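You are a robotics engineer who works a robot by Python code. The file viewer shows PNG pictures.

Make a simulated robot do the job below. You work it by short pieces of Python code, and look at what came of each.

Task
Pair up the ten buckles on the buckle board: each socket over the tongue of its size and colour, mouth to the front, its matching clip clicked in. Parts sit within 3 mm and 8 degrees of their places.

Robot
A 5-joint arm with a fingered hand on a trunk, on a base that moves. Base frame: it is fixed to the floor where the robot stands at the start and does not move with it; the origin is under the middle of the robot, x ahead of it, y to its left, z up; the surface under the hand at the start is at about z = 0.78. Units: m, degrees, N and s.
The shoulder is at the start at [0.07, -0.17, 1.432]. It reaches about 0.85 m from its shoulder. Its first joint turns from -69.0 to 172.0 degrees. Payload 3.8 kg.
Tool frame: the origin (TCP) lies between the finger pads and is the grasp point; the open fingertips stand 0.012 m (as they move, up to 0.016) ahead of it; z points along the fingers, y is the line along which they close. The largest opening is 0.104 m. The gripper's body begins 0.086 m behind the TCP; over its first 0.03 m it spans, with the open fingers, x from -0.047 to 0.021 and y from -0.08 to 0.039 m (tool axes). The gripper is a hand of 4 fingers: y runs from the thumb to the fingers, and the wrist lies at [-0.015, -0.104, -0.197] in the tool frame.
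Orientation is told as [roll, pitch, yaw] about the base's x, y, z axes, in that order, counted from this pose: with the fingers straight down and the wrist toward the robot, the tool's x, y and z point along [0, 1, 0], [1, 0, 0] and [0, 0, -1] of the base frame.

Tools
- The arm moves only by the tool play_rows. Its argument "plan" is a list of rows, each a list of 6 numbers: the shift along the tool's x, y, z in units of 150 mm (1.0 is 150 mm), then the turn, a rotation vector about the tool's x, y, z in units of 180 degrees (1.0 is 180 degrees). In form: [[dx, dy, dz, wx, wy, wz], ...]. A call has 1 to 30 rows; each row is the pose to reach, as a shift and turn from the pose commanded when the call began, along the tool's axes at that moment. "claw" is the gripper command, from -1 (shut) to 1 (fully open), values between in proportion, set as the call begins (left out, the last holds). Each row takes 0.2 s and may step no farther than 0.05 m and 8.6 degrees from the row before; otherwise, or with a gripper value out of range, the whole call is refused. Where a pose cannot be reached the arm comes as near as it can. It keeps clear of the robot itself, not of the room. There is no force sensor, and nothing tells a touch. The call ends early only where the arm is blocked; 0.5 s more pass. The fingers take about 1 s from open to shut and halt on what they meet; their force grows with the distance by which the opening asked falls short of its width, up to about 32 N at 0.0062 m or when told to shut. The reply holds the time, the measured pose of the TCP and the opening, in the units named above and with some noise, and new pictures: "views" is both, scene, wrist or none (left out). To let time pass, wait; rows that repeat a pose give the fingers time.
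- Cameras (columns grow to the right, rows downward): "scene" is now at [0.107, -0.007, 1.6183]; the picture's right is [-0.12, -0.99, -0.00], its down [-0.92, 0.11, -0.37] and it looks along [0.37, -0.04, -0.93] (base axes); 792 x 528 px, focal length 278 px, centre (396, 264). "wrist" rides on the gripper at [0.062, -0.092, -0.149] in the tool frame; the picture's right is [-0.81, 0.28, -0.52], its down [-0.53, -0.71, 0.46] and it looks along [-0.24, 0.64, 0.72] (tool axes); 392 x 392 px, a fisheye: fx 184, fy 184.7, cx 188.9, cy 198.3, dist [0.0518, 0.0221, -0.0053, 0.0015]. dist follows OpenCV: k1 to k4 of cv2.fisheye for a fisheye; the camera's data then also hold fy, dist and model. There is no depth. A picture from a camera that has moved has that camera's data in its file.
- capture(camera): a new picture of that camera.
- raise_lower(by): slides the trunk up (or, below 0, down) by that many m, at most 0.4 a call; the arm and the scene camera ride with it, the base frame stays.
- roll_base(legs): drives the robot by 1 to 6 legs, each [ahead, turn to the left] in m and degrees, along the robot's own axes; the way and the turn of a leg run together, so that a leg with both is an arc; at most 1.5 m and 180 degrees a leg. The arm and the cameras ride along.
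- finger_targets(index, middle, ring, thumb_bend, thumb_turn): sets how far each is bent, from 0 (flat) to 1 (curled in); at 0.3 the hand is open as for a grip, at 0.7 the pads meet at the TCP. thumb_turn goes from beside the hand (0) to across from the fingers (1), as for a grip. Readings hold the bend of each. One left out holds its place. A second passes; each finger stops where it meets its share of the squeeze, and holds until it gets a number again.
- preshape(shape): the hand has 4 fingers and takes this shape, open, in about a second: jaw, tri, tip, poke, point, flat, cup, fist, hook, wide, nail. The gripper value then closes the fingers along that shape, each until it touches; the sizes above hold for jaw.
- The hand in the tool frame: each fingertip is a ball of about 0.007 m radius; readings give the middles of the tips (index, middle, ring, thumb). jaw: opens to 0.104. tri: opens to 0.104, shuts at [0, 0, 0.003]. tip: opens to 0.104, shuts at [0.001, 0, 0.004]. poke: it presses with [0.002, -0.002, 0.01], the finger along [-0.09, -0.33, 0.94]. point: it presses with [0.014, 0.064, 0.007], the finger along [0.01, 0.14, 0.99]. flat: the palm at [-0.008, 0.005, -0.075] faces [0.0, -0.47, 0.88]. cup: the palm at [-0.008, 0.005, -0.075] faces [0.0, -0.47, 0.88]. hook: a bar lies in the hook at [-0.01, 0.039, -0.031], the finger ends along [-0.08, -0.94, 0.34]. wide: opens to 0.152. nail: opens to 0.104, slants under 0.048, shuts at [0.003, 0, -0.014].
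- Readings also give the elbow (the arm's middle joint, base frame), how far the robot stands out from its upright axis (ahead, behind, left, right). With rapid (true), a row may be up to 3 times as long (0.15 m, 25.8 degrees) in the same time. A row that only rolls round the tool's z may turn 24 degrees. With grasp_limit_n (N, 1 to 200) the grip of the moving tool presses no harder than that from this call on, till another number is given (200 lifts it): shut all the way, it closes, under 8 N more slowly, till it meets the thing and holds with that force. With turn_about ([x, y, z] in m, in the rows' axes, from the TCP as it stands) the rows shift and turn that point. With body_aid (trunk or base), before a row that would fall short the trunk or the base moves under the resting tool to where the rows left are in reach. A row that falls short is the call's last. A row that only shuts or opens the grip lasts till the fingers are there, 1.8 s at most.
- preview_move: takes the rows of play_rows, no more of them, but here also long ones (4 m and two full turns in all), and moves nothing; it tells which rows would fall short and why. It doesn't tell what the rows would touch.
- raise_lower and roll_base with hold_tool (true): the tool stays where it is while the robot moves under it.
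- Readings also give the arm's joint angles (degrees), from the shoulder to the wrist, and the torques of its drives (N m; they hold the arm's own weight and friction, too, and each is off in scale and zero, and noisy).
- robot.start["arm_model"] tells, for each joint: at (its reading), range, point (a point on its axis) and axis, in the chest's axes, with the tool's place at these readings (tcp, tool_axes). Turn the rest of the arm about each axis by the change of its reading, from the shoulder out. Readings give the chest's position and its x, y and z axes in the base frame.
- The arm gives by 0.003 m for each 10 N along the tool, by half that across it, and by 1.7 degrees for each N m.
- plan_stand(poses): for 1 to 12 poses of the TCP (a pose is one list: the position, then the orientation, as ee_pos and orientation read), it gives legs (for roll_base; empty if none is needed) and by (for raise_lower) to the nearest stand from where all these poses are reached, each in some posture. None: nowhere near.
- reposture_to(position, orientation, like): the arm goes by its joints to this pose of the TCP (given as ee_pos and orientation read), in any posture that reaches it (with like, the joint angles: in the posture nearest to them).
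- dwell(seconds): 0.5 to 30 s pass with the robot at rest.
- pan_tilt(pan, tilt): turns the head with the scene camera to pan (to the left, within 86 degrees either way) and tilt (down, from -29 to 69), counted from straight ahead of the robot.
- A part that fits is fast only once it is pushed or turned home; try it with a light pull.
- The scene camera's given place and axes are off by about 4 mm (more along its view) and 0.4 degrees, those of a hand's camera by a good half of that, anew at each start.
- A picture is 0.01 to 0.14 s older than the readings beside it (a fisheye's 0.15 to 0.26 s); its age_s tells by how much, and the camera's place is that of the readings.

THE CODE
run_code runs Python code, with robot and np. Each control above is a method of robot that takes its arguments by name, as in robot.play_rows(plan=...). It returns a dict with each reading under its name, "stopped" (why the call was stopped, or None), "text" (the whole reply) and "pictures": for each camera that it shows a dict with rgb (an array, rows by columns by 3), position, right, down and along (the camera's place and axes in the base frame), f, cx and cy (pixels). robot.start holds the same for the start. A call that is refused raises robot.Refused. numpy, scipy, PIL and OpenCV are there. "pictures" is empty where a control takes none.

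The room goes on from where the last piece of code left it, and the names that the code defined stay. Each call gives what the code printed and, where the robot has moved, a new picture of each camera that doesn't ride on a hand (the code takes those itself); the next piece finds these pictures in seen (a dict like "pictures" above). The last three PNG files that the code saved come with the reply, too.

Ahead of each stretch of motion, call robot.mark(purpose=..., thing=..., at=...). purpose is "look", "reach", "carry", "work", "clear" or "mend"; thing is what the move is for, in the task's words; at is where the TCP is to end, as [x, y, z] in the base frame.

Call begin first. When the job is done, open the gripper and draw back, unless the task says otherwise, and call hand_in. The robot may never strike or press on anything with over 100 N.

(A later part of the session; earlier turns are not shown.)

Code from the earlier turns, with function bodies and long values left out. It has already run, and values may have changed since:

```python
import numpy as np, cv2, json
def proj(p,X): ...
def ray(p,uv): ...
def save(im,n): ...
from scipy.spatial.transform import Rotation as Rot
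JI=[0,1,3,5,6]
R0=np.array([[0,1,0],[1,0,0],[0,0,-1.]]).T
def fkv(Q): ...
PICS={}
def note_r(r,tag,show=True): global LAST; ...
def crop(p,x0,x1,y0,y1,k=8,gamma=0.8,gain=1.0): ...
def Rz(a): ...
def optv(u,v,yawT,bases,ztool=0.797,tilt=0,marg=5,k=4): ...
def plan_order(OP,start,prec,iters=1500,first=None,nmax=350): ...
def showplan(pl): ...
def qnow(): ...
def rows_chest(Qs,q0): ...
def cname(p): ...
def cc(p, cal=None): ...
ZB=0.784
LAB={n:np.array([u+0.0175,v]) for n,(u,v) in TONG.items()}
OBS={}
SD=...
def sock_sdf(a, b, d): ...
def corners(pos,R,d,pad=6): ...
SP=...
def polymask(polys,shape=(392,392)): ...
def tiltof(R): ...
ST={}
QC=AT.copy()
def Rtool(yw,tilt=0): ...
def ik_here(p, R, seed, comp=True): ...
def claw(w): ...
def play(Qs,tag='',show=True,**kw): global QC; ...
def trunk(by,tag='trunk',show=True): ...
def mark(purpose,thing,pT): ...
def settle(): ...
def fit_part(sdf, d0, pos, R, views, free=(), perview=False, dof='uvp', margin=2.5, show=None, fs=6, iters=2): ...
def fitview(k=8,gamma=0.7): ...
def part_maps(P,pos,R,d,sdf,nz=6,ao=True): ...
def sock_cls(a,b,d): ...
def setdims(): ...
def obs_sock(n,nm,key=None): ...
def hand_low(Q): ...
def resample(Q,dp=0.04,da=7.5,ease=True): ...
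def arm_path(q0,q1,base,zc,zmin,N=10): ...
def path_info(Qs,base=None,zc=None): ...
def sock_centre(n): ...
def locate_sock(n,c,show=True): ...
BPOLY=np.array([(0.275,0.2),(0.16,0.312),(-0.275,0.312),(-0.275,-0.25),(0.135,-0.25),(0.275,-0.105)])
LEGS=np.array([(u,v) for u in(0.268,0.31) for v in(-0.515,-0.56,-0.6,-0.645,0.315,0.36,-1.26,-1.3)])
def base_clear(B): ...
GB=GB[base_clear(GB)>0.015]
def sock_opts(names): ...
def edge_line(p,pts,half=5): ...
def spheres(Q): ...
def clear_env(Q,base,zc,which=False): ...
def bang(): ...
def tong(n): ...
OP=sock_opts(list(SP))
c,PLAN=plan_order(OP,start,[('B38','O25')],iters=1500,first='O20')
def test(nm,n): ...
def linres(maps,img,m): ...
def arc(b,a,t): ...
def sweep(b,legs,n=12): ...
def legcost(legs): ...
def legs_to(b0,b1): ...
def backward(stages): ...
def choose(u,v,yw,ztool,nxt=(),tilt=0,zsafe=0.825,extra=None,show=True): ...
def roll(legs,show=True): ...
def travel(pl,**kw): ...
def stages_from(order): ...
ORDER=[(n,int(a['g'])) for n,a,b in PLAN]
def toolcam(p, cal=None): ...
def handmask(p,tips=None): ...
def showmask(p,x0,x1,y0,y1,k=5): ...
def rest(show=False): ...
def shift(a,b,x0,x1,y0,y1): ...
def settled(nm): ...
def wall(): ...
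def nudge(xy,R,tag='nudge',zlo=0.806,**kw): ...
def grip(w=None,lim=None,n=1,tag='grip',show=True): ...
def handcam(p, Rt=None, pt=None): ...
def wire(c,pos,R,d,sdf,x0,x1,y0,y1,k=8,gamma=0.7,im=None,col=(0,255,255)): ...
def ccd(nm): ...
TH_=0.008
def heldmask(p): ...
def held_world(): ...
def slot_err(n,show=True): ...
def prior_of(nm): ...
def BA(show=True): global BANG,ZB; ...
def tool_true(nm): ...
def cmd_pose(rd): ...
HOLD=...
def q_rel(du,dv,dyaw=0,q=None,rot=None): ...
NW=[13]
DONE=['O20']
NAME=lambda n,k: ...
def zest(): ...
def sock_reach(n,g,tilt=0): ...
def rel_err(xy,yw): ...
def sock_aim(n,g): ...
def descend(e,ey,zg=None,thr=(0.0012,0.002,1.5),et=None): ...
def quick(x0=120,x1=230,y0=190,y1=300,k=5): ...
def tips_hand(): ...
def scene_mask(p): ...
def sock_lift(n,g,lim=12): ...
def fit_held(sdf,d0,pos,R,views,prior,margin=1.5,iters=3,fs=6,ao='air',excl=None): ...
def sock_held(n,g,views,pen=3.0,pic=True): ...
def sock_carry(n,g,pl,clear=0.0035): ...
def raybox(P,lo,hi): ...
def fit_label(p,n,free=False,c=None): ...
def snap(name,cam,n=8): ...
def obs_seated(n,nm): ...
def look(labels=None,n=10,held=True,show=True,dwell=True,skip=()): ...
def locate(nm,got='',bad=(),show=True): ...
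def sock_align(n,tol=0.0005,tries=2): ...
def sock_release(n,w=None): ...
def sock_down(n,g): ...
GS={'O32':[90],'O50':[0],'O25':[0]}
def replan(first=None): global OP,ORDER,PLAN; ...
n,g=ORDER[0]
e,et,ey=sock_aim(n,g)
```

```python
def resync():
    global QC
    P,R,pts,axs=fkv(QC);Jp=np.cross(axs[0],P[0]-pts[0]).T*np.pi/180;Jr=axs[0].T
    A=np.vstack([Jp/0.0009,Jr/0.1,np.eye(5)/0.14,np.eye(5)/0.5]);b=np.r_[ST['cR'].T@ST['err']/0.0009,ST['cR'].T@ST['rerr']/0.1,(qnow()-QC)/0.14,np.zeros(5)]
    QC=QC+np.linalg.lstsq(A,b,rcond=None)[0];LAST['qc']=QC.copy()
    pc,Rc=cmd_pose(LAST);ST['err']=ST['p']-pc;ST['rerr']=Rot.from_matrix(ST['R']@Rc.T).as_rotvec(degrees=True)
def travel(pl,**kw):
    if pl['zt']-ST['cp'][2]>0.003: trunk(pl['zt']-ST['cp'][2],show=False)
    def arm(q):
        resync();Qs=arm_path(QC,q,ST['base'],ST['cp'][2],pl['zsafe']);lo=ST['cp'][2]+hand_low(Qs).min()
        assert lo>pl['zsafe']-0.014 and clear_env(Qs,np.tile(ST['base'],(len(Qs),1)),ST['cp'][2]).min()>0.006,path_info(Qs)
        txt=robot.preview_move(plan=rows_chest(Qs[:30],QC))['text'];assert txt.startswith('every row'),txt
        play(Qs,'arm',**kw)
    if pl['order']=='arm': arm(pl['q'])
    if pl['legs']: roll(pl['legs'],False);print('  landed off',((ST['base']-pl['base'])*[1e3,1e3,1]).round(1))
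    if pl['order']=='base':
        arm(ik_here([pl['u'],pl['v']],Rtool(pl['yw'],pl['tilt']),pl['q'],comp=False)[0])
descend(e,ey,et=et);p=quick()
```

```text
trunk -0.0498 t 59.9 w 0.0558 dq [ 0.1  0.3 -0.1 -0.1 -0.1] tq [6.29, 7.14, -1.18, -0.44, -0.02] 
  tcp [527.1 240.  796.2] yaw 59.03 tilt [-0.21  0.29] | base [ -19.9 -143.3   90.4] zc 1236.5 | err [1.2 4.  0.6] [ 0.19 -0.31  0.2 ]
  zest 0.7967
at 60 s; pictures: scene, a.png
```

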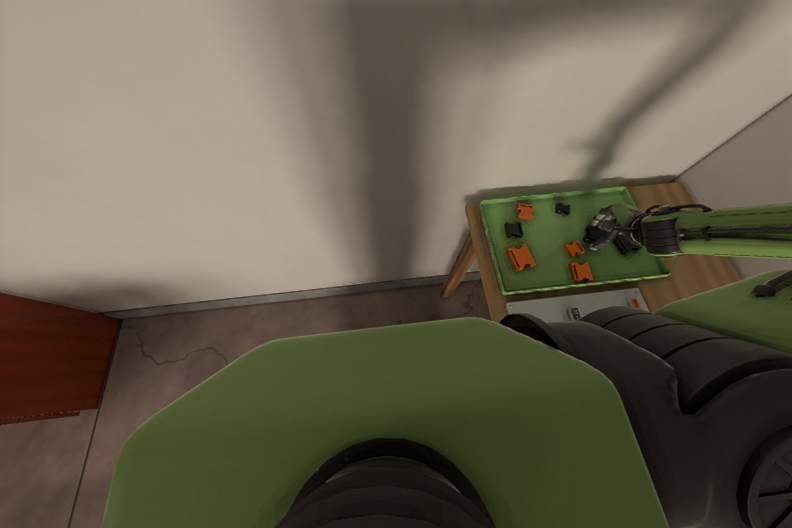

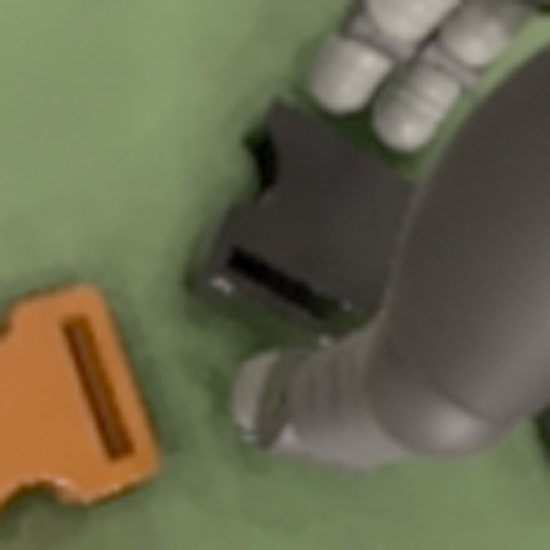

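```python
pl,w,s_=sock_lift(n,g);sock_held(n,g,[w,s_]);sock_held(n,g,[w],pic=False)
```

```text
w 0.0357 [5.94, 6.86, 0.44, -1.53, -0.01, -0.48, 0.06]
legs [[-0.045, -22.5]] base first; base [-0.028 -0.187 67.864] q [-60. 137. 102.  42.  34.] zc 1.162 lift 0.040 rows 21 low 0.822 wall 0.184 dz [ 1.23  0.86  0.22  0.14 -0.03]
w 0.0357
held [-16.    0.1  -9.4] roll,pitch,yaw [ 0.6 -2.  -1. ] rms 3.8 prior [-0.9 -0.  -0.7  0.2 -0.3] tips [[23.6, 7.7, -3.7], [24.0, -8.5, -2.9], [-27.1, 0.2, -2.5]]
held [-16.    0.3  -9.3] roll,pitch,yaw [ 0.5 -1.7 -1. ] rms 3.7 prior [-1.  -0.1 -0.6  0.1 -0.3] tips [[23.6, 7.7, -3.7], [24.0, -8.5, -2.9], [-27.1, 0.2, -2.5]]
at 63 s; pictures: scene, a.png
```

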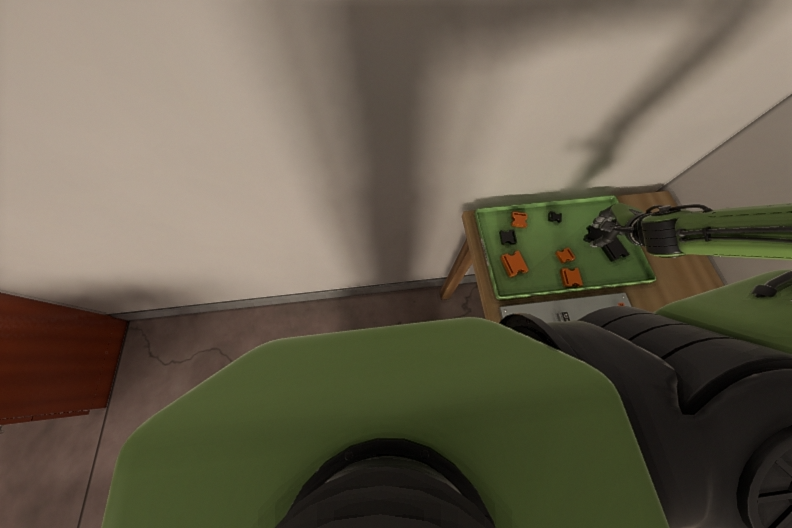

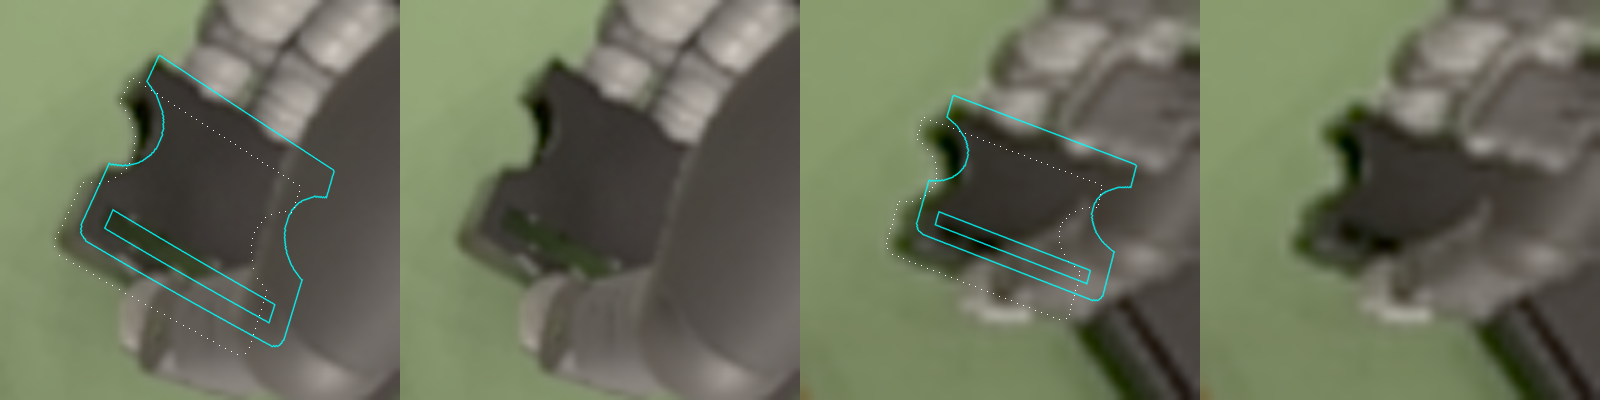

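```python
def sock_held(n,g,views,pen=3.0,pic=True,z0=-10.8):
    d=SD[int(n[1:])];T=np.array(views[0]['read']['fingertips'])@R0.T;fi=T[:2].mean(0);th=T[3];Rn=Rz(180.-g)
    back=fi if g==0 else th
    pos0=np.array([back[0]+(-1 if g==0 else 1)*(7-pen+6.6)/1e3,0,z0/1e3])
    def prior(pos,R):
        l=R.T@(back-pos)*1e3;m=R.T@((th if g==0 else fi)-pos)*1e3;eu=Rot.from_matrix(Rn.T@R).as_euler('xyz',degrees=True)
        return [(l[0]+6.2+7-pen)/(0.8 if g==0 else 2),(pos[2]*1e3-z0)/0.6,(m[2]-d['h']/2)/2.0,eu[0]/4,eu[2]/3]
    excl=(lambda a,b:(a<-3.0)&(np.abs(b)<17)) if g==0 else (lambda a,b:(a>d['L']-6.2-5)&(np.abs(b)<17))
    pos,R=fit_held(sock_sdf,d,pos0,Rn,[handcam(p) for p in views],prior,excl=excl)
    HOLD.update(pos=pos,R=R);eu=Rot.from_matrix(Rn.T@R).as_euler('xyz',degrees=True)
    print('held',(pos*1e3).round(1),'roll,pitch,yaw',eu.round(1),'rms %.1f'%fit_part.rms,'prior',fit_held.pr.round(1),'tips',(T[[0,1,3]]*1e3).round(1).tolist())
    ims=[]
    for p in views:
        c=handcam(p);uv=proj(c,np.array([0,0,-0.003])).round().astype(int);h,k=(40,5) if cname(p)=='wrist' else (20,10);bx=(uv[0]-h,uv[0]+h,uv[1]-h,uv[1]+h)
        ims+=[wire(c,pos,R,d,sock_sdf,*bx,k,gamma=0.55),crop(p,*bx,k,gamma=0.55)]
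    if pic: save(np.concatenate(ims,1),'a.png')
sock_held(n,g,[w],pic=False)
sock_carry(n,g,pl)
p=look(skip=[n]);p['mask']=heldmask(p);sock_held(n,g,[p]);slot_err(n)
save(crop(p,0,392,0,392,2),'b.png')
```

```text
held [-14.9  -0.4 -10.8] roll,pitch,yaw [-0.3 -2.7 -0.5] rms 3.5 prior [-0.8 -0.1 -0.2 -0.1 -0.2] tips [[23.6, 7.7, -3.7], [24.0, -8.5, -2.9], [-27.1, 0.2, -2.5]]
  landed off [-0.  -1.4  0. ]
W25 ['O20', 'O32'] [] tcp [378.4  43.8 816.7] yaw -179.15 -read [0.5 0.2 0.6] -cmd [1.3 0.4 0.2]
held [-16.7  -0.8 -10.8] roll,pitch,yaw [-0.2 -1.6 -1.3] rms 7.6 prior [-0.3 -0.  -0.4 -0.1 -0.4] tips [[23.8, 7.1, -4.0], [23.9, -7.7, -4.6], [-27.6, 0.1, -3.1]]
  slot - tongue [3.3  1.41] yaw -0.88 bottom over board 12.8
at 72 s; pictures: scene, a.png, b.png
```

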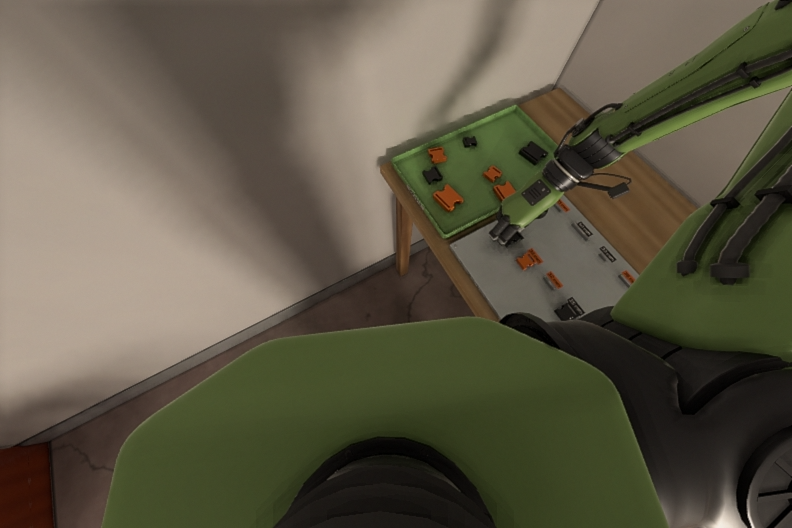

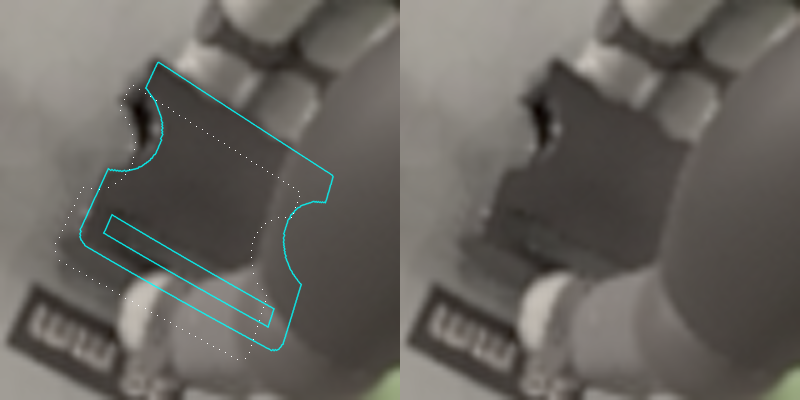

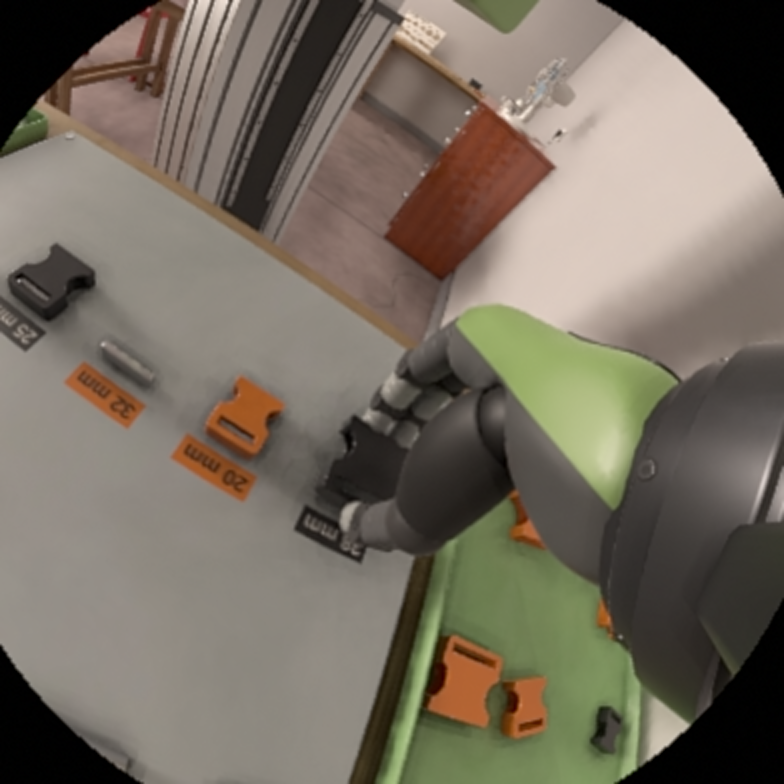

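```python
sock_held(n,g,[w],pic=False)
def partmask(p,d):
    uv=proj(handcam(p),corners(HOLD['pos'],HOLD['R'],d,1.5));return polymask([cv2.convexHull(uv.astype(np.float32))[:,0]])
def look(labels=None,n=10,held=True,show=True,dwell=True,skip=(),d=None):
    if dwell: rest()
    NW[0]+=1;nm='W%d'%NW[0];p=snap(nm,'wrist',n)
    if held: p['mask']=p['mask']|heldmask(p)
    if d is not None: p['mask']=p['mask']|partmask(p,d)
    got=[]
    for k in (labels if labels is not None else LAB):
        if k in skip: continue
        o=fit_label(p,k)
        if o and o['rel']<0.12 and np.abs(o['x'][:2]).max()<6: OBS[nm,k]=o;got.append(k)
    bad=BA(False) if got else []
    locate(nm,got,bad,show);return p
p['mask']=handmask(p)|heldmask(p)|partmask(p,SD[38]);o=fit_label(p,'B38');print(o)
if o: OBS['W25','B38']=o
for k in ['O38','O25']: obs_sock(k,'W25')
print(BA());locate('W25');slot_err(n)
c=ccd('W25');Hh=Rz(ST['base'][2]).T;o_=Hh@(c['position']-ST['cp']);print('cam in chest',o_.round(3))
for uv in [(157,150),(180,50),(272,238),(345,110),(225,208),(260,228),(400,22),(360,5),(475,10),(510,30),(535,3)]:
    dd=Hh@ray(c,np.array(uv)/2-0.25);print(uv,'bearing %.1f'%np.degrees(np.arctan2(dd[1],dd[0])),'y=0 at x %.3f'%(o_[0]-o_[1]*dd[0]/dd[1]),'y=-0.1 at x %.3f'%(o_[0]-(o_[1]+0.1)*dd[0]/dd[1]),'z there %.2f'%(o_[2]-o_[1]*dd[2]/dd[1]))
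```

```text
held [-15.2  -0.5 -10.9] roll,pitch,yaw [-0.4 -2.7 -0.5] rms 3.5 prior [-0.7 -0.1 -0.2 -0.1 -0.2] tips [[23.6, 7.7, -3.7], [24.0, -8.5, -2.9], [-27.1, 0.2, -2.5]]
{'uv': array([166.43389924, 266.72293983]), 'x': array([-0.52756115, -0.36610826,  7.5       , 20.        ]), 'rel': np.float64(0.054683556574548896), 'px': np.float64(0.001035172122112627), 'fr': np.float64(0.8017565872020075), 'sig': 0.2}
wrist [ 0.4  -1.12  2.23  1.35 -1.37  0.57] sd [0.5  0.46 0.55 1.11 1.03 0.99]
scene [ 4.63  2.58 -2.67  1.7  -4.53 -2.67] ZB 0.7930 +- 0.0007 BANG 0.38
S12:7:0.06:0.1 W13:4:0.04:1.3 W14:3:0.06:1.6 W15:3:0.02:0.9 W16:3:0.03:0.8 W19:5:0.03:0.4 W20:5:0.05:0.3 W21:5:0.05:0.6 W22:5:0.04:0.6 W25:5:0.09:0.7
[]
W25  [] tcp [378.5  43.8 816.6] yaw -179.18 -read [0.5 0.2 0.5] -cmd [1.4 0.4 0.1]
  slot - tongue [1.85 1.13] yaw -0.08 bottom over board 12.7
cam in chest [ 0.346 -0.397 -0.21 ]
(157, 150) bearing 151.8 y=0 at x -0.394 y=-0.1 at x -0.208 z there -0.67
(180, 50) bearing 151.8 y=0 at x -0.393 y=-0.1 at x -0.207 z there -0.44
(272, 238) bearing 129.2 y=0 at x 0.023 y=-0.1 at x 0.104 z there -0.58
(345, 110) bearing 128.0 y=0 at x 0.036 y=-0.1 at x 0.114 z there -0.34
(225, 208) bearing 138.9 y=0 at x -0.108 y=-0.1 at x 0.006 z there -0.62
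(260, 228) bearing 131.9 y=0 at x -0.009 y=-0.1 at x 0.080 z there -0.59
(400, 22) bearing 127.8 y=0 at x 0.038 y=-0.1 at x 0.116 z there -0.22
(360, 5) bearing 133.2 y=0 at x -0.026 y=-0.1 at x 0.068 z there -0.23
(475, 10) bearing 121.1 y=0 at x 0.107 y=-0.1 at x 0.167 z there -0.16
(510, 30) bearing 116.2 y=0 at x 0.151 y=-0.1 at x 0.200 z there -0.16
(535, 3) bearing 116.0 y=0 at x 0.153 y=-0.1 at x 0.202 z there -0.13
at 72 s; pictures: none, as the robot has not moved
```

```python
COL=np.array([(-0.2,-0.12),(-0.05,-0.12),(-0.05,0.12),(-0.2,0.12)])
def base_clear(B):
    B=np.atleast_2d(B);H=np.radians(B[:,2]);c,s_=np.cos(H)[:,None],np.sin(H)[:,None]
    du=LEGS[None,:,0]-B[:,:1];dv=LEGS[None,:,1]-B[:,1:2];x=c*du+s_*dv;y=-s_*du+c*dv
    E=np.roll(BPOLY,-1,0)-BPOLY;Nn=np.c_[E[:,1],-E[:,0]]/np.linalg.norm(E,axis=1)[:,None]
    d=(x[...,None]*Nn[:,0]+y[...,None]*Nn[:,1]-(BPOLY*Nn).sum(1)).max(2).min(1)
    v=B[:,1:2]+s_*BPOLY[:,0]+c*BPOLY[:,1];uc=(B[:,:1]+c*COL[:,0]-s_*COL[:,1]).max(1)
    return np.minimum(np.minimum(np.minimum(d,0.39-v.max(1)),0.065-B[:,0]),0.215-uc)
GB=GB[base_clear(GB)>0.015];print(len(GB))
def sock_align(n,tol=0.0005,tries=2):
    d=SD[int(n[1:])]
    for i in range(tries):
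        e,ey,hz=slot_err(n)
        if np.abs(e).max()<tol*(1+0.4*i) and abs(ey)*int(n[1:])<30: return
        lever=(ST['R']@R0.T@HOLD['pos']);dp=-e+(lever-Rz(float(-ey))@lever)[:2]
        q,dz=q_rel(dp[0],dp[1],-ey)
        if hz+dz<TH_+0.0012: trunk(TH_+0.003-hz-dz,show=False)
        play([q],'nudge',show=False);look(d=d)
    slot_err(n)
def sock_down(n,g):
    p0=PICS[ST['nm']];h0=HOLD['pos'].copy();R0h=HOLD['R'].copy();d=SD[int(n[1:])]
    trunk(ZB+max(0.0115,-h0[2]+0.0002)-ST['p'][2],show=False)
    p=look(d=d);slot_err(n);c=handcam(p)
    uv=proj(c,h0+R0h@np.array([d['L']-6.2-d['an']*0.7,(-1 if g==0 else 1)*(d['W']/2-4),d['h']])/1e3).round().astype(int)
    try: sh=shift(p0,p,uv[0]-10,uv[0]+10,uv[1]-10,uv[1]+10)[0]
    except Exception: sh=np.array([9,9.])
    print('  in-hand shift px',sh.round(2),'w',LAST['gripper_width'],'tq',[LAST['joint torques'][i] for i in JI],'before',[p0['read']['joint torques'][i] for i in JI])
    uv=proj(c,np.array([0,0,-0.003])).round().astype(int);bx=(uv[0]-40,uv[0]+40,uv[1]-40,uv[1]+40)
    save(np.concatenate([wire(handcam(a),h0,R0h,d,sock_sdf,*bx,5,gamma=0.55) for a in(p0,p)]+[crop(p,*bx,5,gamma=0.55)],1),'a.png')
    return np.linalg.norm(sh)+max(0,ST['p'][2]+h0[2]-ZB-0.0035)*1e3
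sock_align(n);print(sock_down(n,g))
```

```text
3818
  slot - tongue [1.85 1.13] yaw -0.08 bottom over board 12.7
W26 ['B38', 'O20', 'O32'] [] tcp [375.6  42.8 816. ] yaw -179.14 -read [ 0.7  0.2 -0.3] -cmd [0.3 0.5 0.6]
  slot - tongue [-0.78  0.26] yaw -0.02 bottom over board 12.1
W27 ['B38', 'O20', 'O32'] [] tcp [376.7  42.8 815.5] yaw -179.18 -read [-0.2 -1.2  0.4] -cmd [0.5 0.9 0.9]
  slot - tongue [0.33 0.07] yaw -0.10 bottom over board 11.7
W28 ['B38', 'O20', 'O32'] [] tcp [376.3  42.8 804.4] yaw -179.08 -read [ 0.5  1.2 -0.7] -cmd [0.3 0.9 0.9]
  slot - tongue [-0.04  0.29] yaw 0.02 bottom over board 0.4
  in-hand shift px [0.02 0.05] w 0.0348 tq [11.39, 4.24, -0.94, 0.42, 0.16] before [11.26, 4.67, -1.26, 0.46, 0.11]
0.05385165
at 75 s; pictures: scene, a.png
```

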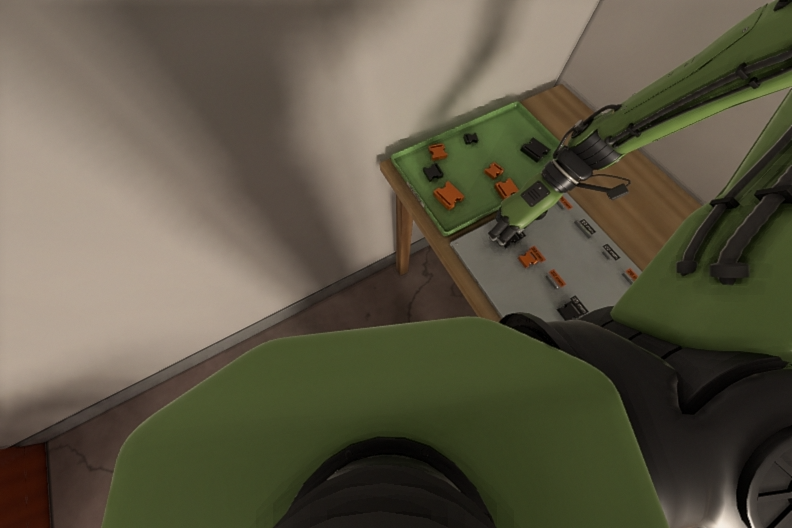

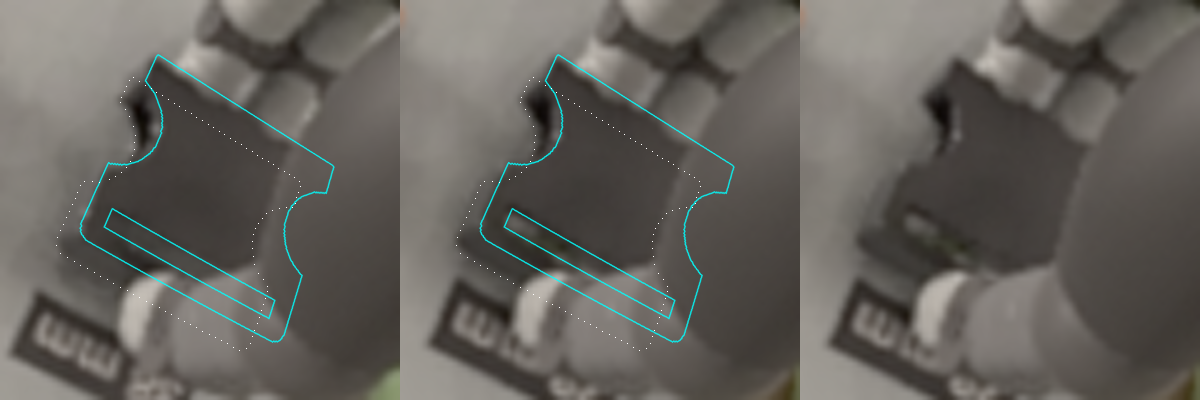

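```python
sock_release(n);print(DONE)
assert n in DONE
replan();showplan(PLAN[:2]);n,g=ORDER[0]
pl=sock_reach(n,g);print(ST['p'],ST['base']);e,et,ey=sock_aim(n,g)
```

```text
W29 ['O20', 'O32'] [] tcp [376.3  42.4 804.1] yaw -179.07 -read [ 0.2  0.9 -0.6] -cmd [0.2 0.4 0.7]
  seated off [ 1.21 -0.28] yaw -1.2 rms 4.1
['O20', 'B25']
Traceback (most recent call last):
  File "code72", line 3, in <module>
    assert n in DONE
           ^^^^^^^^^
AssertionError
at 77 s; pictures: scene, b.png
```

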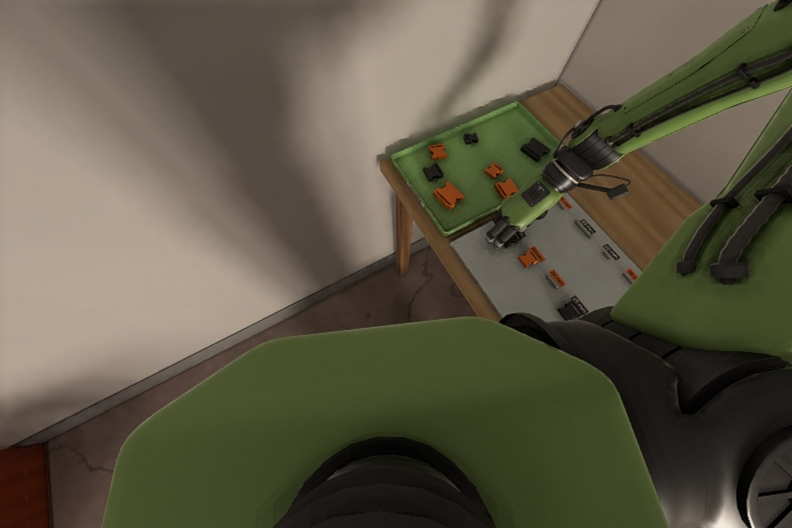

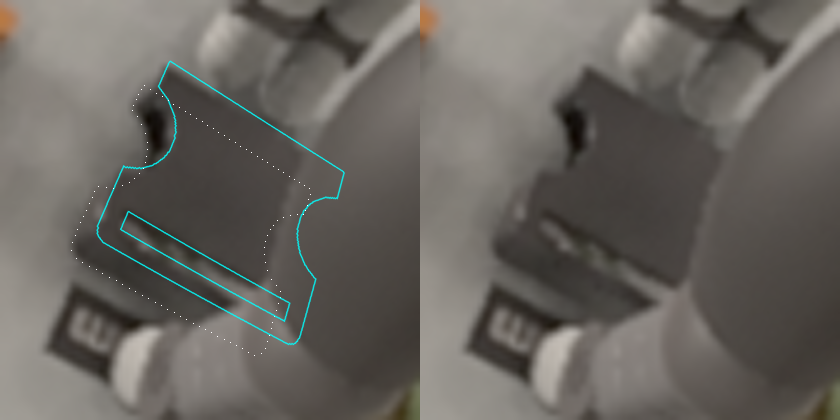

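```python
DONE.append(n)
replan();showplan(PLAN[:2]);n,g=ORDER[0]
pl=sock_reach(n,g);print(ST['p'],ST['base']);e,et,ey=sock_aim(n,g)
```

```text
86.96255803108215 [('O50', 0), ('O32', 90), ('B20', 0), ('B32', 0), ('O25', 0), ('B50', 180), ('O38', 0)]
O50 g 0 pick [ 0.   -0.09 78.  ] [-57. 138. 110.  37.  37.] zc 1.14 | place [-0.08 -0.24 53.  ] [-36.  48. 137. -87.  87.] zc 1.23
O32 g 90 pick [ 0.04  0.03 83.  ] [-59. 119. 111.  22.  48.] zc 1.19 | place [-0.04 -0.09 38.  ] [-54. 109. 128.  -8.  66.] zc 1.19
legs [[0.12, 10.0]] base first; base [ 0.007 -0.073 77.887] q [-59. 137. 113.  33.  35.] zc 1.156 lift 0.036 rows 2 low 0.824 wall 0.116 dz [ 1.12  1.12  0.15  0.14 -0.01]
  landed off [-0.5 -2.3  0.3]
[0.32602964 0.20280768 0.83833468] [ 0.00674212 -0.0747679  78.21029784]
O50 slot [306.1 197.2  10.3] centre [323.9 200.4] rms 6.4
  to go: table [-2.2 -2.4] tool [1.9 2.6] yaw 0.2
at 81 s; pictures: scene, a.png
```

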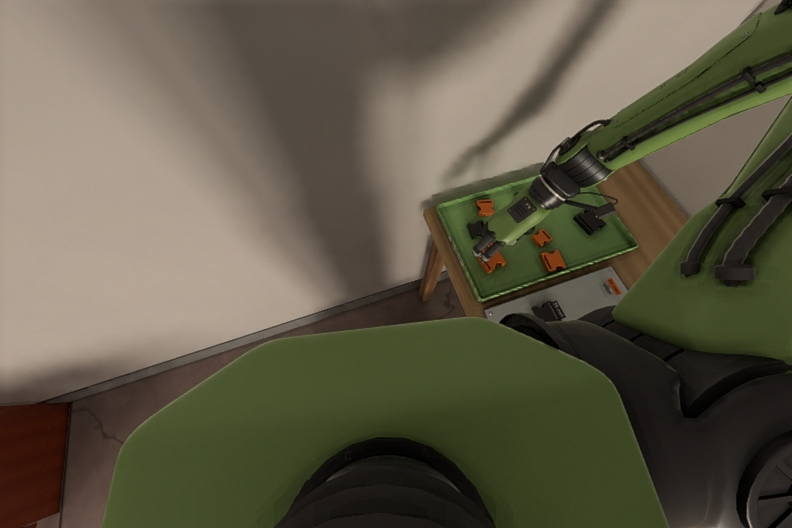

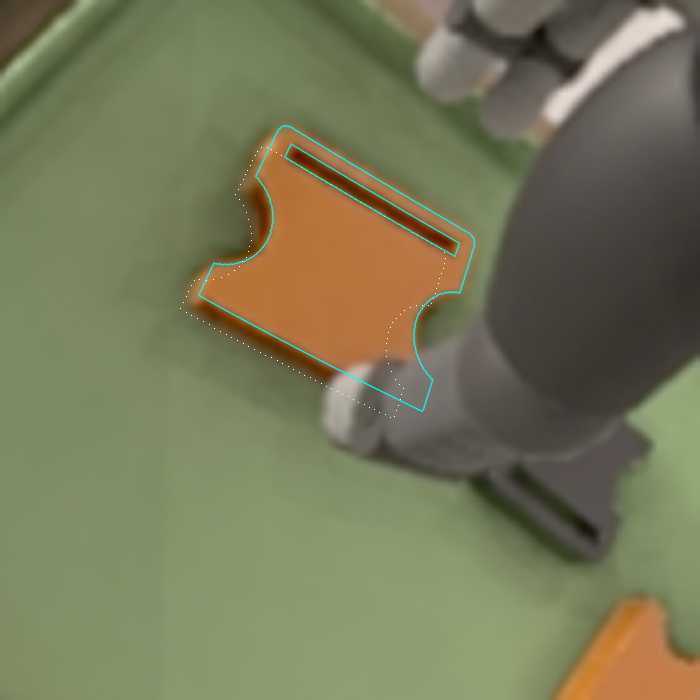

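```python
def around(p,n,zt=None):
    # is the part still between the fingers? (tool-frame offset of its middle)
    p['mask']=handmask(p);old=SP[n].copy();locate_sock(n,cc(p),False);e=ST['R'][:2,:2].T@(sock_centre(n)-ST['p'][:2]);print('  between fingers',(e*1e3).round(1),'rms %.1f'%fit_part.rms);return np.abs(e).max()
descend(e,ey,et=et);p=quick();around(p,n)
```

```text
trunk -0.0404 t 83.3 w 0.0627 dq [0.1 0.1 0.  0.  0.4] tq [10.56, 4.0, -0.76, 0.43, 0.07] 
  tcp [321.7 199.9 797.7] yaw -170.13 tilt [ 0.08 -0.05] | base [  6.5 -75.   78.2] zc 1158.1 | err [-0.5  0.8  1.4] [-0.04 -0.06 -0.36]
  zest 0.7972
  between fingers [ 0.6 -0. ] rms 5.8
at 83 s; pictures: scene, a.png
```

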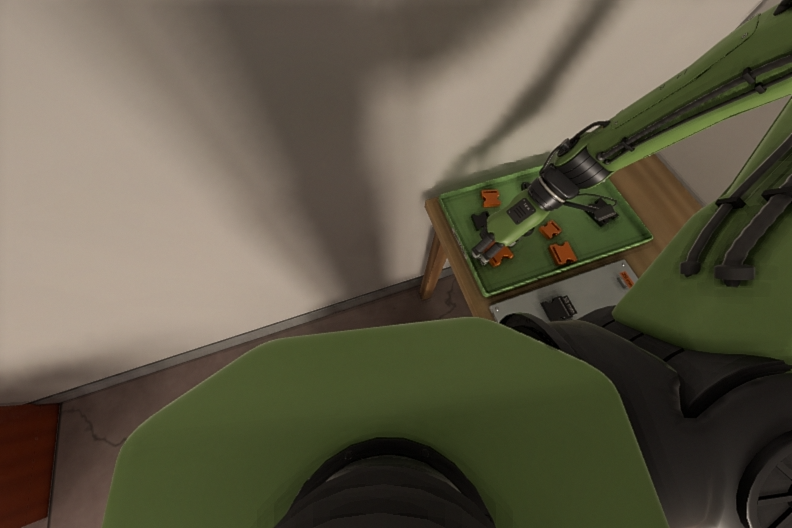

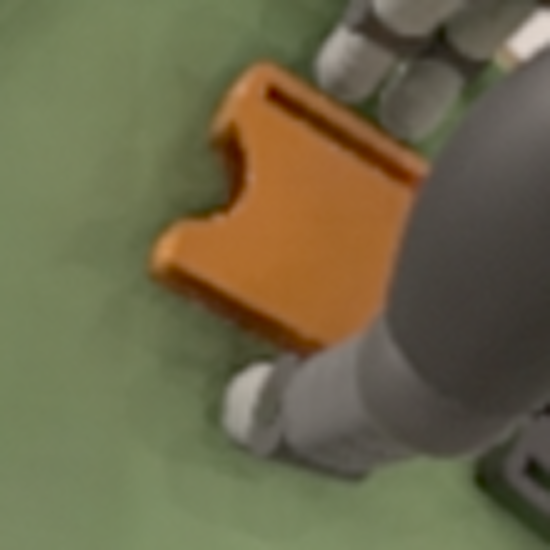

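```python
pl,w,s_=sock_lift(n,g);sock_held(n,g,[w])
```

```text
w 0.0407 [11.05, 4.06, 0.34, -0.39, -0.06, 0.44, 0.09]
legs [[-0.24, -15.0]] base first; base [-0.072 -0.301 63.209] q [-37.  48. 138. -93.  95.] zc 1.227 lift 0.100 rows 25 low 0.822 wall 0.256 dz [-0.16  1.36 -0.63 -0.27 -0.05]
w 0.0409
held [ 16.4  -0.6 -11.8] roll,pitch,yaw [ 0.4 -2.5 -0.2] rms 8.6 prior [-0.  -1.6 -0.2  0.1 -0.1] tips [[26.9, 8.2, -4.0], [27.1, -8.6, -4.1], [-29.9, 0.2, -3.1]]
at 87 s; pictures: scene, a.png
```

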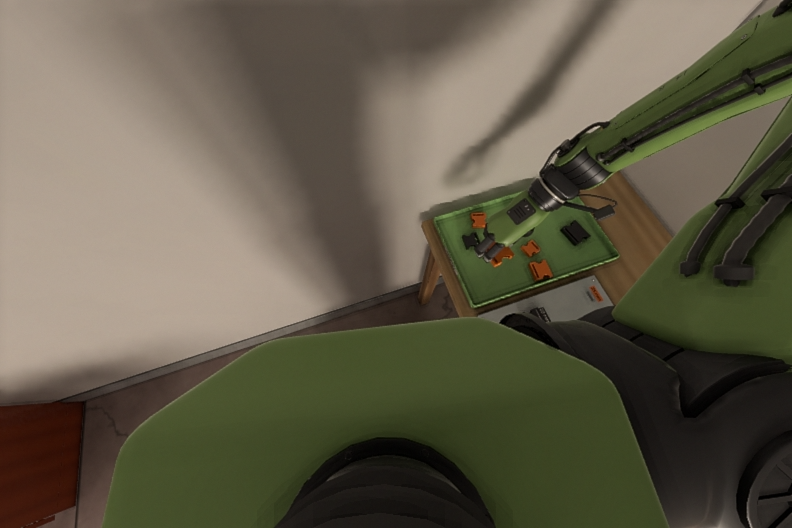

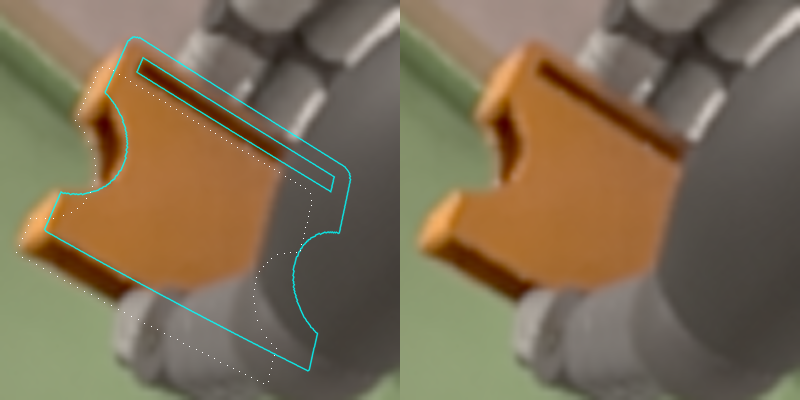

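```python
def hover_measure(n,g,w):
    d=SD[int(n[1:])];h1=dict(HOLD);p=look(d=d);m=p['mask'];p['mask']=heldmask(p);sock_held(n,g,[p]);p['mask']=m;h2=dict(HOLD)
    if np.abs(h1['pos']-h2['pos']).max()<0.0012:
        HOLD['pos']=(h1['pos']+h2['pos'])/2;HOLD['R']=Rot.from_matrix([h1['R'],h2['R']]).mean().as_matrix();ok=True
    else: ok=False
    slot_err(n);return ok,h1,h2,p
sock_carry(n,g,pl);ok,h1,h2,p=hover_measure(n,g,w);print(ok)
save(crop(p,0,392,0,392,2),'b.png')
```

```text
landed off [-2.8 -3.5 -0.1]
W32 ['O25', 'B20', 'O20', 'O32', 'B25'] [] tcp [ 376.7 -226.9  816.7] yaw 0.55 -read [-0.2  0.9  1. ] -cmd [-0.7  1.2  0.1]
held [ 15.5  -1.1 -11.6] roll,pitch,yaw [ 2.8 -4.5 -0.9] rms 5.7 prior [-0.3 -1.3 -1.   0.7 -0.3] tips [[26.5, 9.1, -4.1], [26.6, -8.9, -4.3], [-29.9, 0.2, -3.1]]
  slot - tongue [-0.87  1.56] yaw -0.37 bottom over board 12.0
True
at 96 s; pictures: scene, a.png, b.png
```

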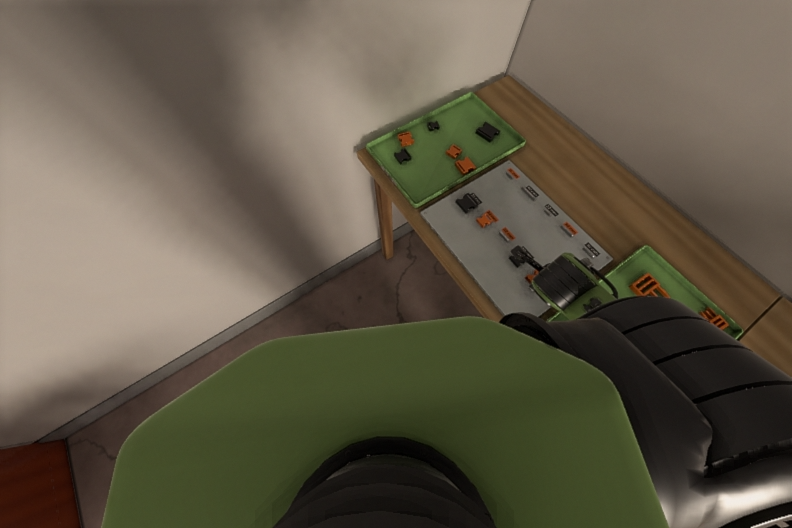

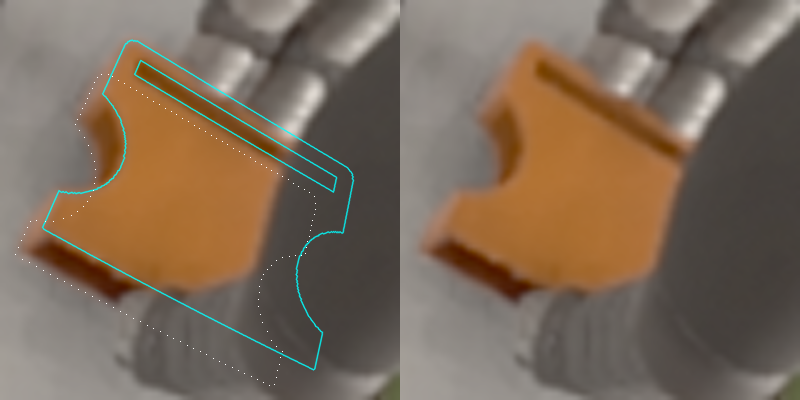

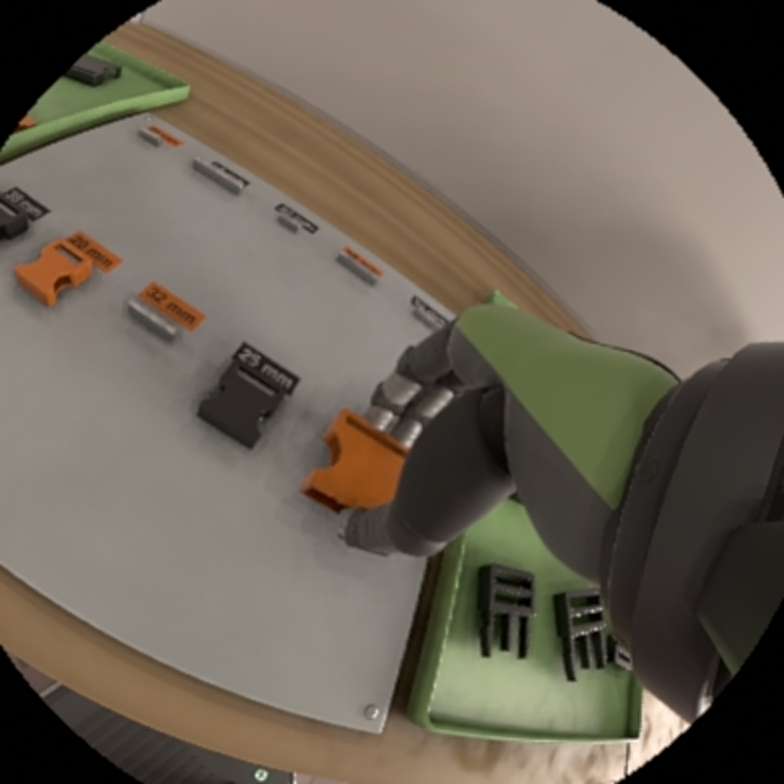

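```python
def sock_held(n,g,views,pen=3.0,pic=True,z0=-11.0):
    d=SD[int(n[1:])];T=np.array(views[0]['read']['fingertips'])@R0.T;fi=T[:2].mean(0);th=T[3];Rn=Rz(180.-g)
    back=fi if g==0 else th
    pos0=np.array([back[0]+(-1 if g==0 else 1)*(7-pen+6.6)/1e3,0,z0/1e3])
    def prior(pos,R):
        l=R.T@(back-pos)*1e3;m=R.T@((th if g==0 else fi)-pos)*1e3;eu=Rot.from_matrix(Rn.T@R).as_euler('xyz',degrees=True)
        return [(l[0]+6.2+7-pen)/(0.8 if g==0 else 2),(pos[2]*1e3-z0)/0.6,(m[2]-d['h']/2)/1.0,eu[0]/1.2,eu[2]/3]
    excl=(lambda a,b:(a<-3.0)&(np.abs(b)<17)) if g==0 else (lambda a,b:(a>d['L']-6.2-5)&(np.abs(b)<17))
    pos,R=fit_held(sock_sdf,d,pos0,Rn,[handcam(p) for p in views],prior,excl=excl)
    HOLD.update(pos=pos,R=R);eu=Rot.from_matrix(Rn.T@R).as_euler('xyz',degrees=True)
    print('held',(pos*1e3).round(1),'roll,pitch,yaw',eu.round(1),'rms %.1f'%fit_part.rms,'prior',fit_held.pr.round(1),'tips',(T[[0,1,3]]*1e3).round(1).tolist())
    ims=[]
    for p in views:
        c=handcam(p);uv=proj(c,np.array([0,0,-0.003])).round().astype(int);h,k=(40,5) if cname(p)=='wrist' else (20,10);bx=(uv[0]-h,uv[0]+h,uv[1]-h,uv[1]+h)
        ims+=[wire(c,pos,R,d,sock_sdf,*bx,k,gamma=0.55),crop(p,*bx,k,gamma=0.55)]
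    if pic: save(np.concatenate(ims,1),'a.png')
sock_held(n,g,[w,dict(p,mask=heldmask(p))],pic=False)
sock_align(n);print(sock_down(n,g))
```

```text
held [ 16.4  -0.7 -12.4] roll,pitch,yaw [ 0.7 -3.2 -0.4] rms 7.3 prior [ 0.1 -2.3 -0.3  0.6 -0.1] tips [[26.9, 8.2, -4.0], [27.1, -8.6, -4.1], [-29.9, 0.2, -3.1]]
  slot - tongue [-0.43  1.7 ] yaw -0.16 bottom over board 11.3
W33 ['O25', 'B20', 'O20', 'O32', 'B25'] [] tcp [ 377.5 -228.6  815.5] yaw 0.70 -read [-0.2 -0.3 -0.1] -cmd [-0.3  1.2  0.4]
  slot - tongue [ 0.35 -0.01] yaw -0.03 bottom over board 10.1
W34 ['O25', 'B20', 'O20', 'O32', 'B25'] [] tcp [ 377.3 -228.6  805.5] yaw 0.72 -read [-0.2  0.5  0.5] -cmd [-0.5  1.4  0. ]
  slot - tongue [0.15 0.06] yaw -0.00 bottom over board 0.1
  in-hand shift px [-1.3  0.7] w 0.0406 tq [0.21, 7.29, 3.9, 0.1, 0.21] before [-0.08, 7.27, 3.42, -0.08, 0.09]
1.4764823
at 98 s; pictures: scene, a.png
```

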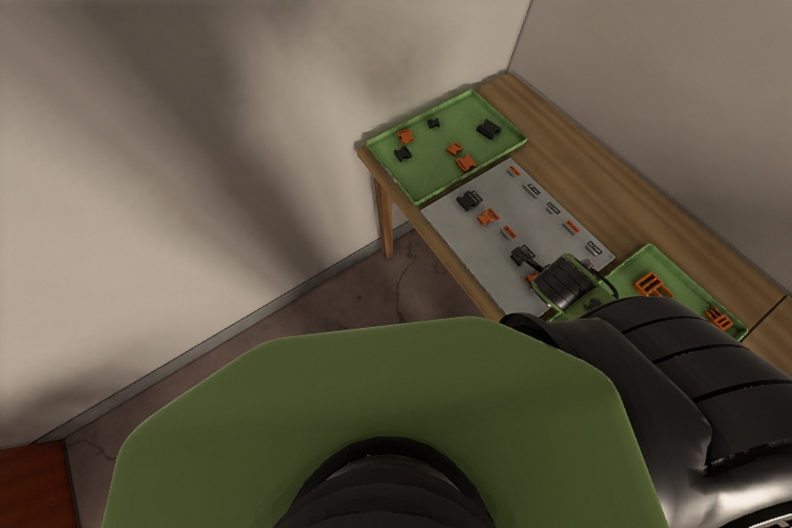

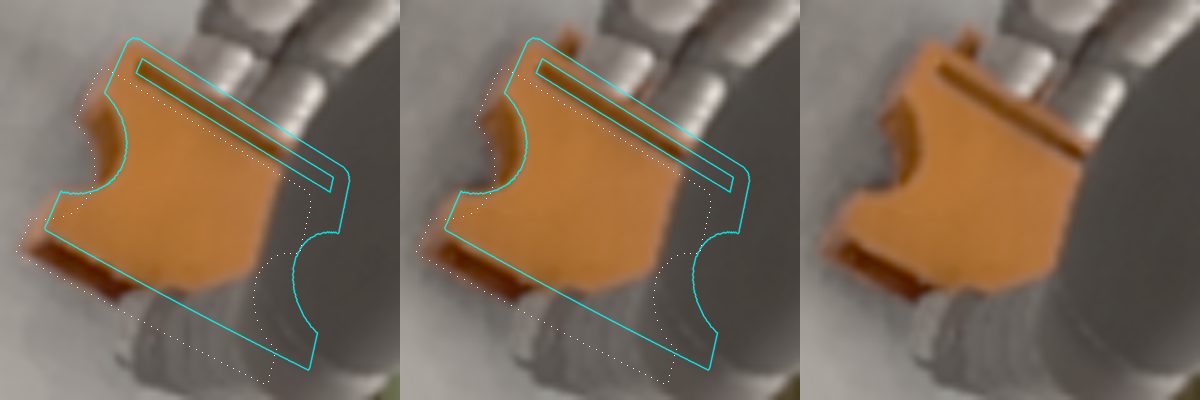

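```python
def shift(a,b,x0,x1,y0,y1):
    f=lambda p:p['rgb'][y0:y1,x0:x1]
    ch=np.array([1,0,-1.]) if np.percentile(f(a)@np.array([1,-1,0.]),80)>35 else np.ones(3)/3
    W=np.eye(2,3,dtype=np.float32);cv2.findTransformECC((f(a)@ch).astype(np.float32),(f(b)@ch).astype(np.float32),W,cv2.MOTION_TRANSLATION,(3,100,1e-6),None,3)
    return W[:,2].round(2),None
sock_release(n);print(DONE)
if n in DONE: replan();showplan(PLAN[:3])
```

```text
W35 ['O25', 'B20', 'O20', 'O32', 'B25'] [] tcp [ 377.2 -228.3  805.4] yaw 0.65 -read [-0.2  0.4  0.5] -cmd [-0.6  1.5 -0.1]
  seated off [-0.75  0.55] yaw 0.1 rms 5.3
['O20', 'B25', 'B38', 'O50']
76.9297604560852 [('O32', 90), ('O38', 0), ('B32', 0), ('O25', 0), ('B50', 180), ('B20', 0)]
O32 g 90 pick [ 0.   -0.03 88.  ] [-58. 117.  97.  34.  51.] zc 1.18 | place [-0.04 -0.12 48.  ] [-58.  96. 125. -11.  61.] zc 1.23
O38 g 0 pick [ 0.   -0.06 63.  ] [-60. 137.  95.  50.  34.] zc 1.14 | place [-0.04 -0.15 63.  ] [-39.  50.  98. -52.  98.] zc 1.36
B32 g 0 pick [ -0.04  -0.12 108.  ] [-16.  34.  91. -91. 117.] zc 1.37 | place [ 0.   -0.45 83.  ] [-25.  41.  95. -72. 100.] zc 1.37
at 100 s; pictures: scene, b.png
```

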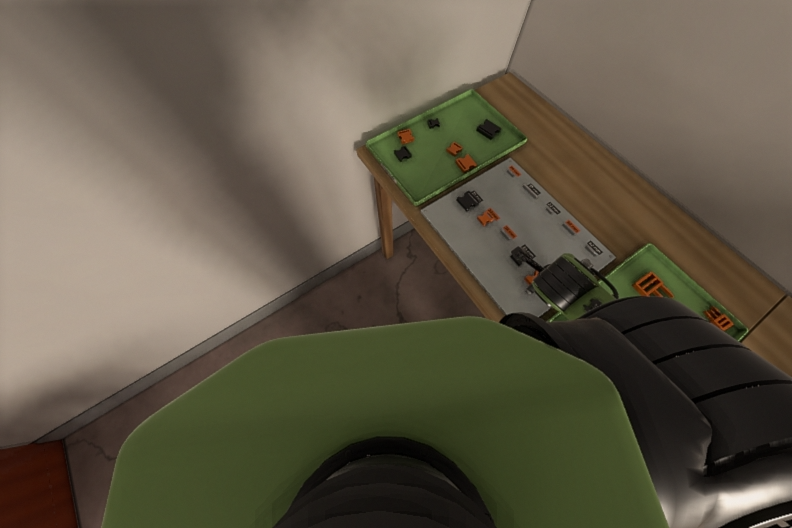

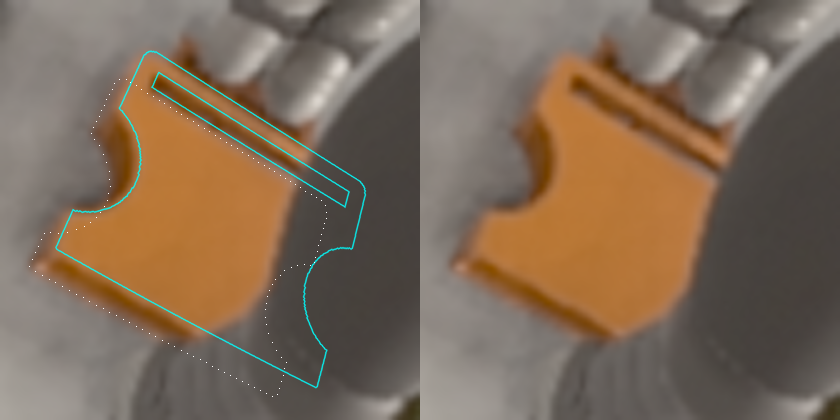

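```python
def replan(first=None):
    global OP,PLAN,ORDER
    OP={}
    for n in SP:
        if n in DONE: continue
        u,v=sock_centre(n);ph=SP[n][2];tu,tv=tong(n);d=SD[int(n[1:])]
        for g in GS.get(n,[0,180]):
            OP[n,g]=(optv(u,v,ph+180+g,GB),optv(tu-(d['L']/2-d['s0'])/1e3,tv,g,GB,ztool=0.805))
    st=dict(b=ST['base'][None],q=QC[None],zc=np.array([ST['cp'][2]]))
    c,PLAN=plan_order(OP,st,[(k,'O32') for k in SP if k!='O32'],iters=800,first=first);ORDER=[(str(n),int(a['g'])) for n,a,b in PLAN];print(round(c,1),ORDER)
replan();showplan(PLAN);n,g=ORDER[0]
pl=sock_reach(n,g);print(ST['p'],ST['base']);e,et,ey=sock_aim(n,g)
```

```text
77.9 [('B20', 0), ('B32', 0), ('O25', 0), ('B50', 180), ('O38', 0), ('O32', 90)]
B20 g 0 pick [ 0.04  0.03 78.  ] [-59. 120.  94.  39.  48.] zc 1.17 | place [-0.04 -0.24 73.  ] [-22.  40.  91. -64.  91.] zc 1.38
B32 g 0 pick [ -0.04  -0.24 113.  ] [  3.  34.  66. -84. 110.] zc 1.38 | place [ 0.   -0.45 83.  ] [-25.  41.  95. -72. 100.] zc 1.37
O25 g 0 pick [ 0.   -0.18 98.  ] [-14.  38.  85. -70.  94.] zc 1.37 | place [ 0.   -0.27 88.  ] [-10.  38.  85. -76.  95.] zc 1.36
B50 g 180 pick [ 0.   -0.27 88.  ] [ 24.  36.  53. -64.  64.] zc 1.29 | place [ 0.   -0.33 73.  ] [-60. 134.  71.  72.  37.] zc 1.09
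O38 g 0 pick [ 0.04 -0.18 78.  ] [-57. 130.  92.  49.  44.] zc 1.13 | place [ 0.   -0.27 68.  ] [-29.  44. 111. -75.  92.] zc 1.32
O32 g 90 pick [ 0.04 -0.03 93.  ] [-61. 112. 102.  26.  49.] zc 1.21 | place [ 0.   -0.18 58.  ] [-58.  87. 132. -23.  60.] zc 1.23
legs [[0.375, 15.0]] base first; base [ 0.05   0.049 78.054] q [-61. 118.  97.  36.  46.] zc 1.193 lift 0.033 rows 21 low 0.825 wall 0.025 dz [0.9  0.18 0.18 0.06 0.02]
  landed off [-2.9  1.7  1.1]
[0.47601225 0.32767245 0.86017952] [ 0.04675013  0.05108817 79.15045475]
B20 slot [464.3 331.8 -20.6] centre [474.5 328. ] rms 5.0
  to go: table [-1.4  0.3] tool [0.2 1.4] yaw -0.6
at 109 s; pictures: scene, a.png
```

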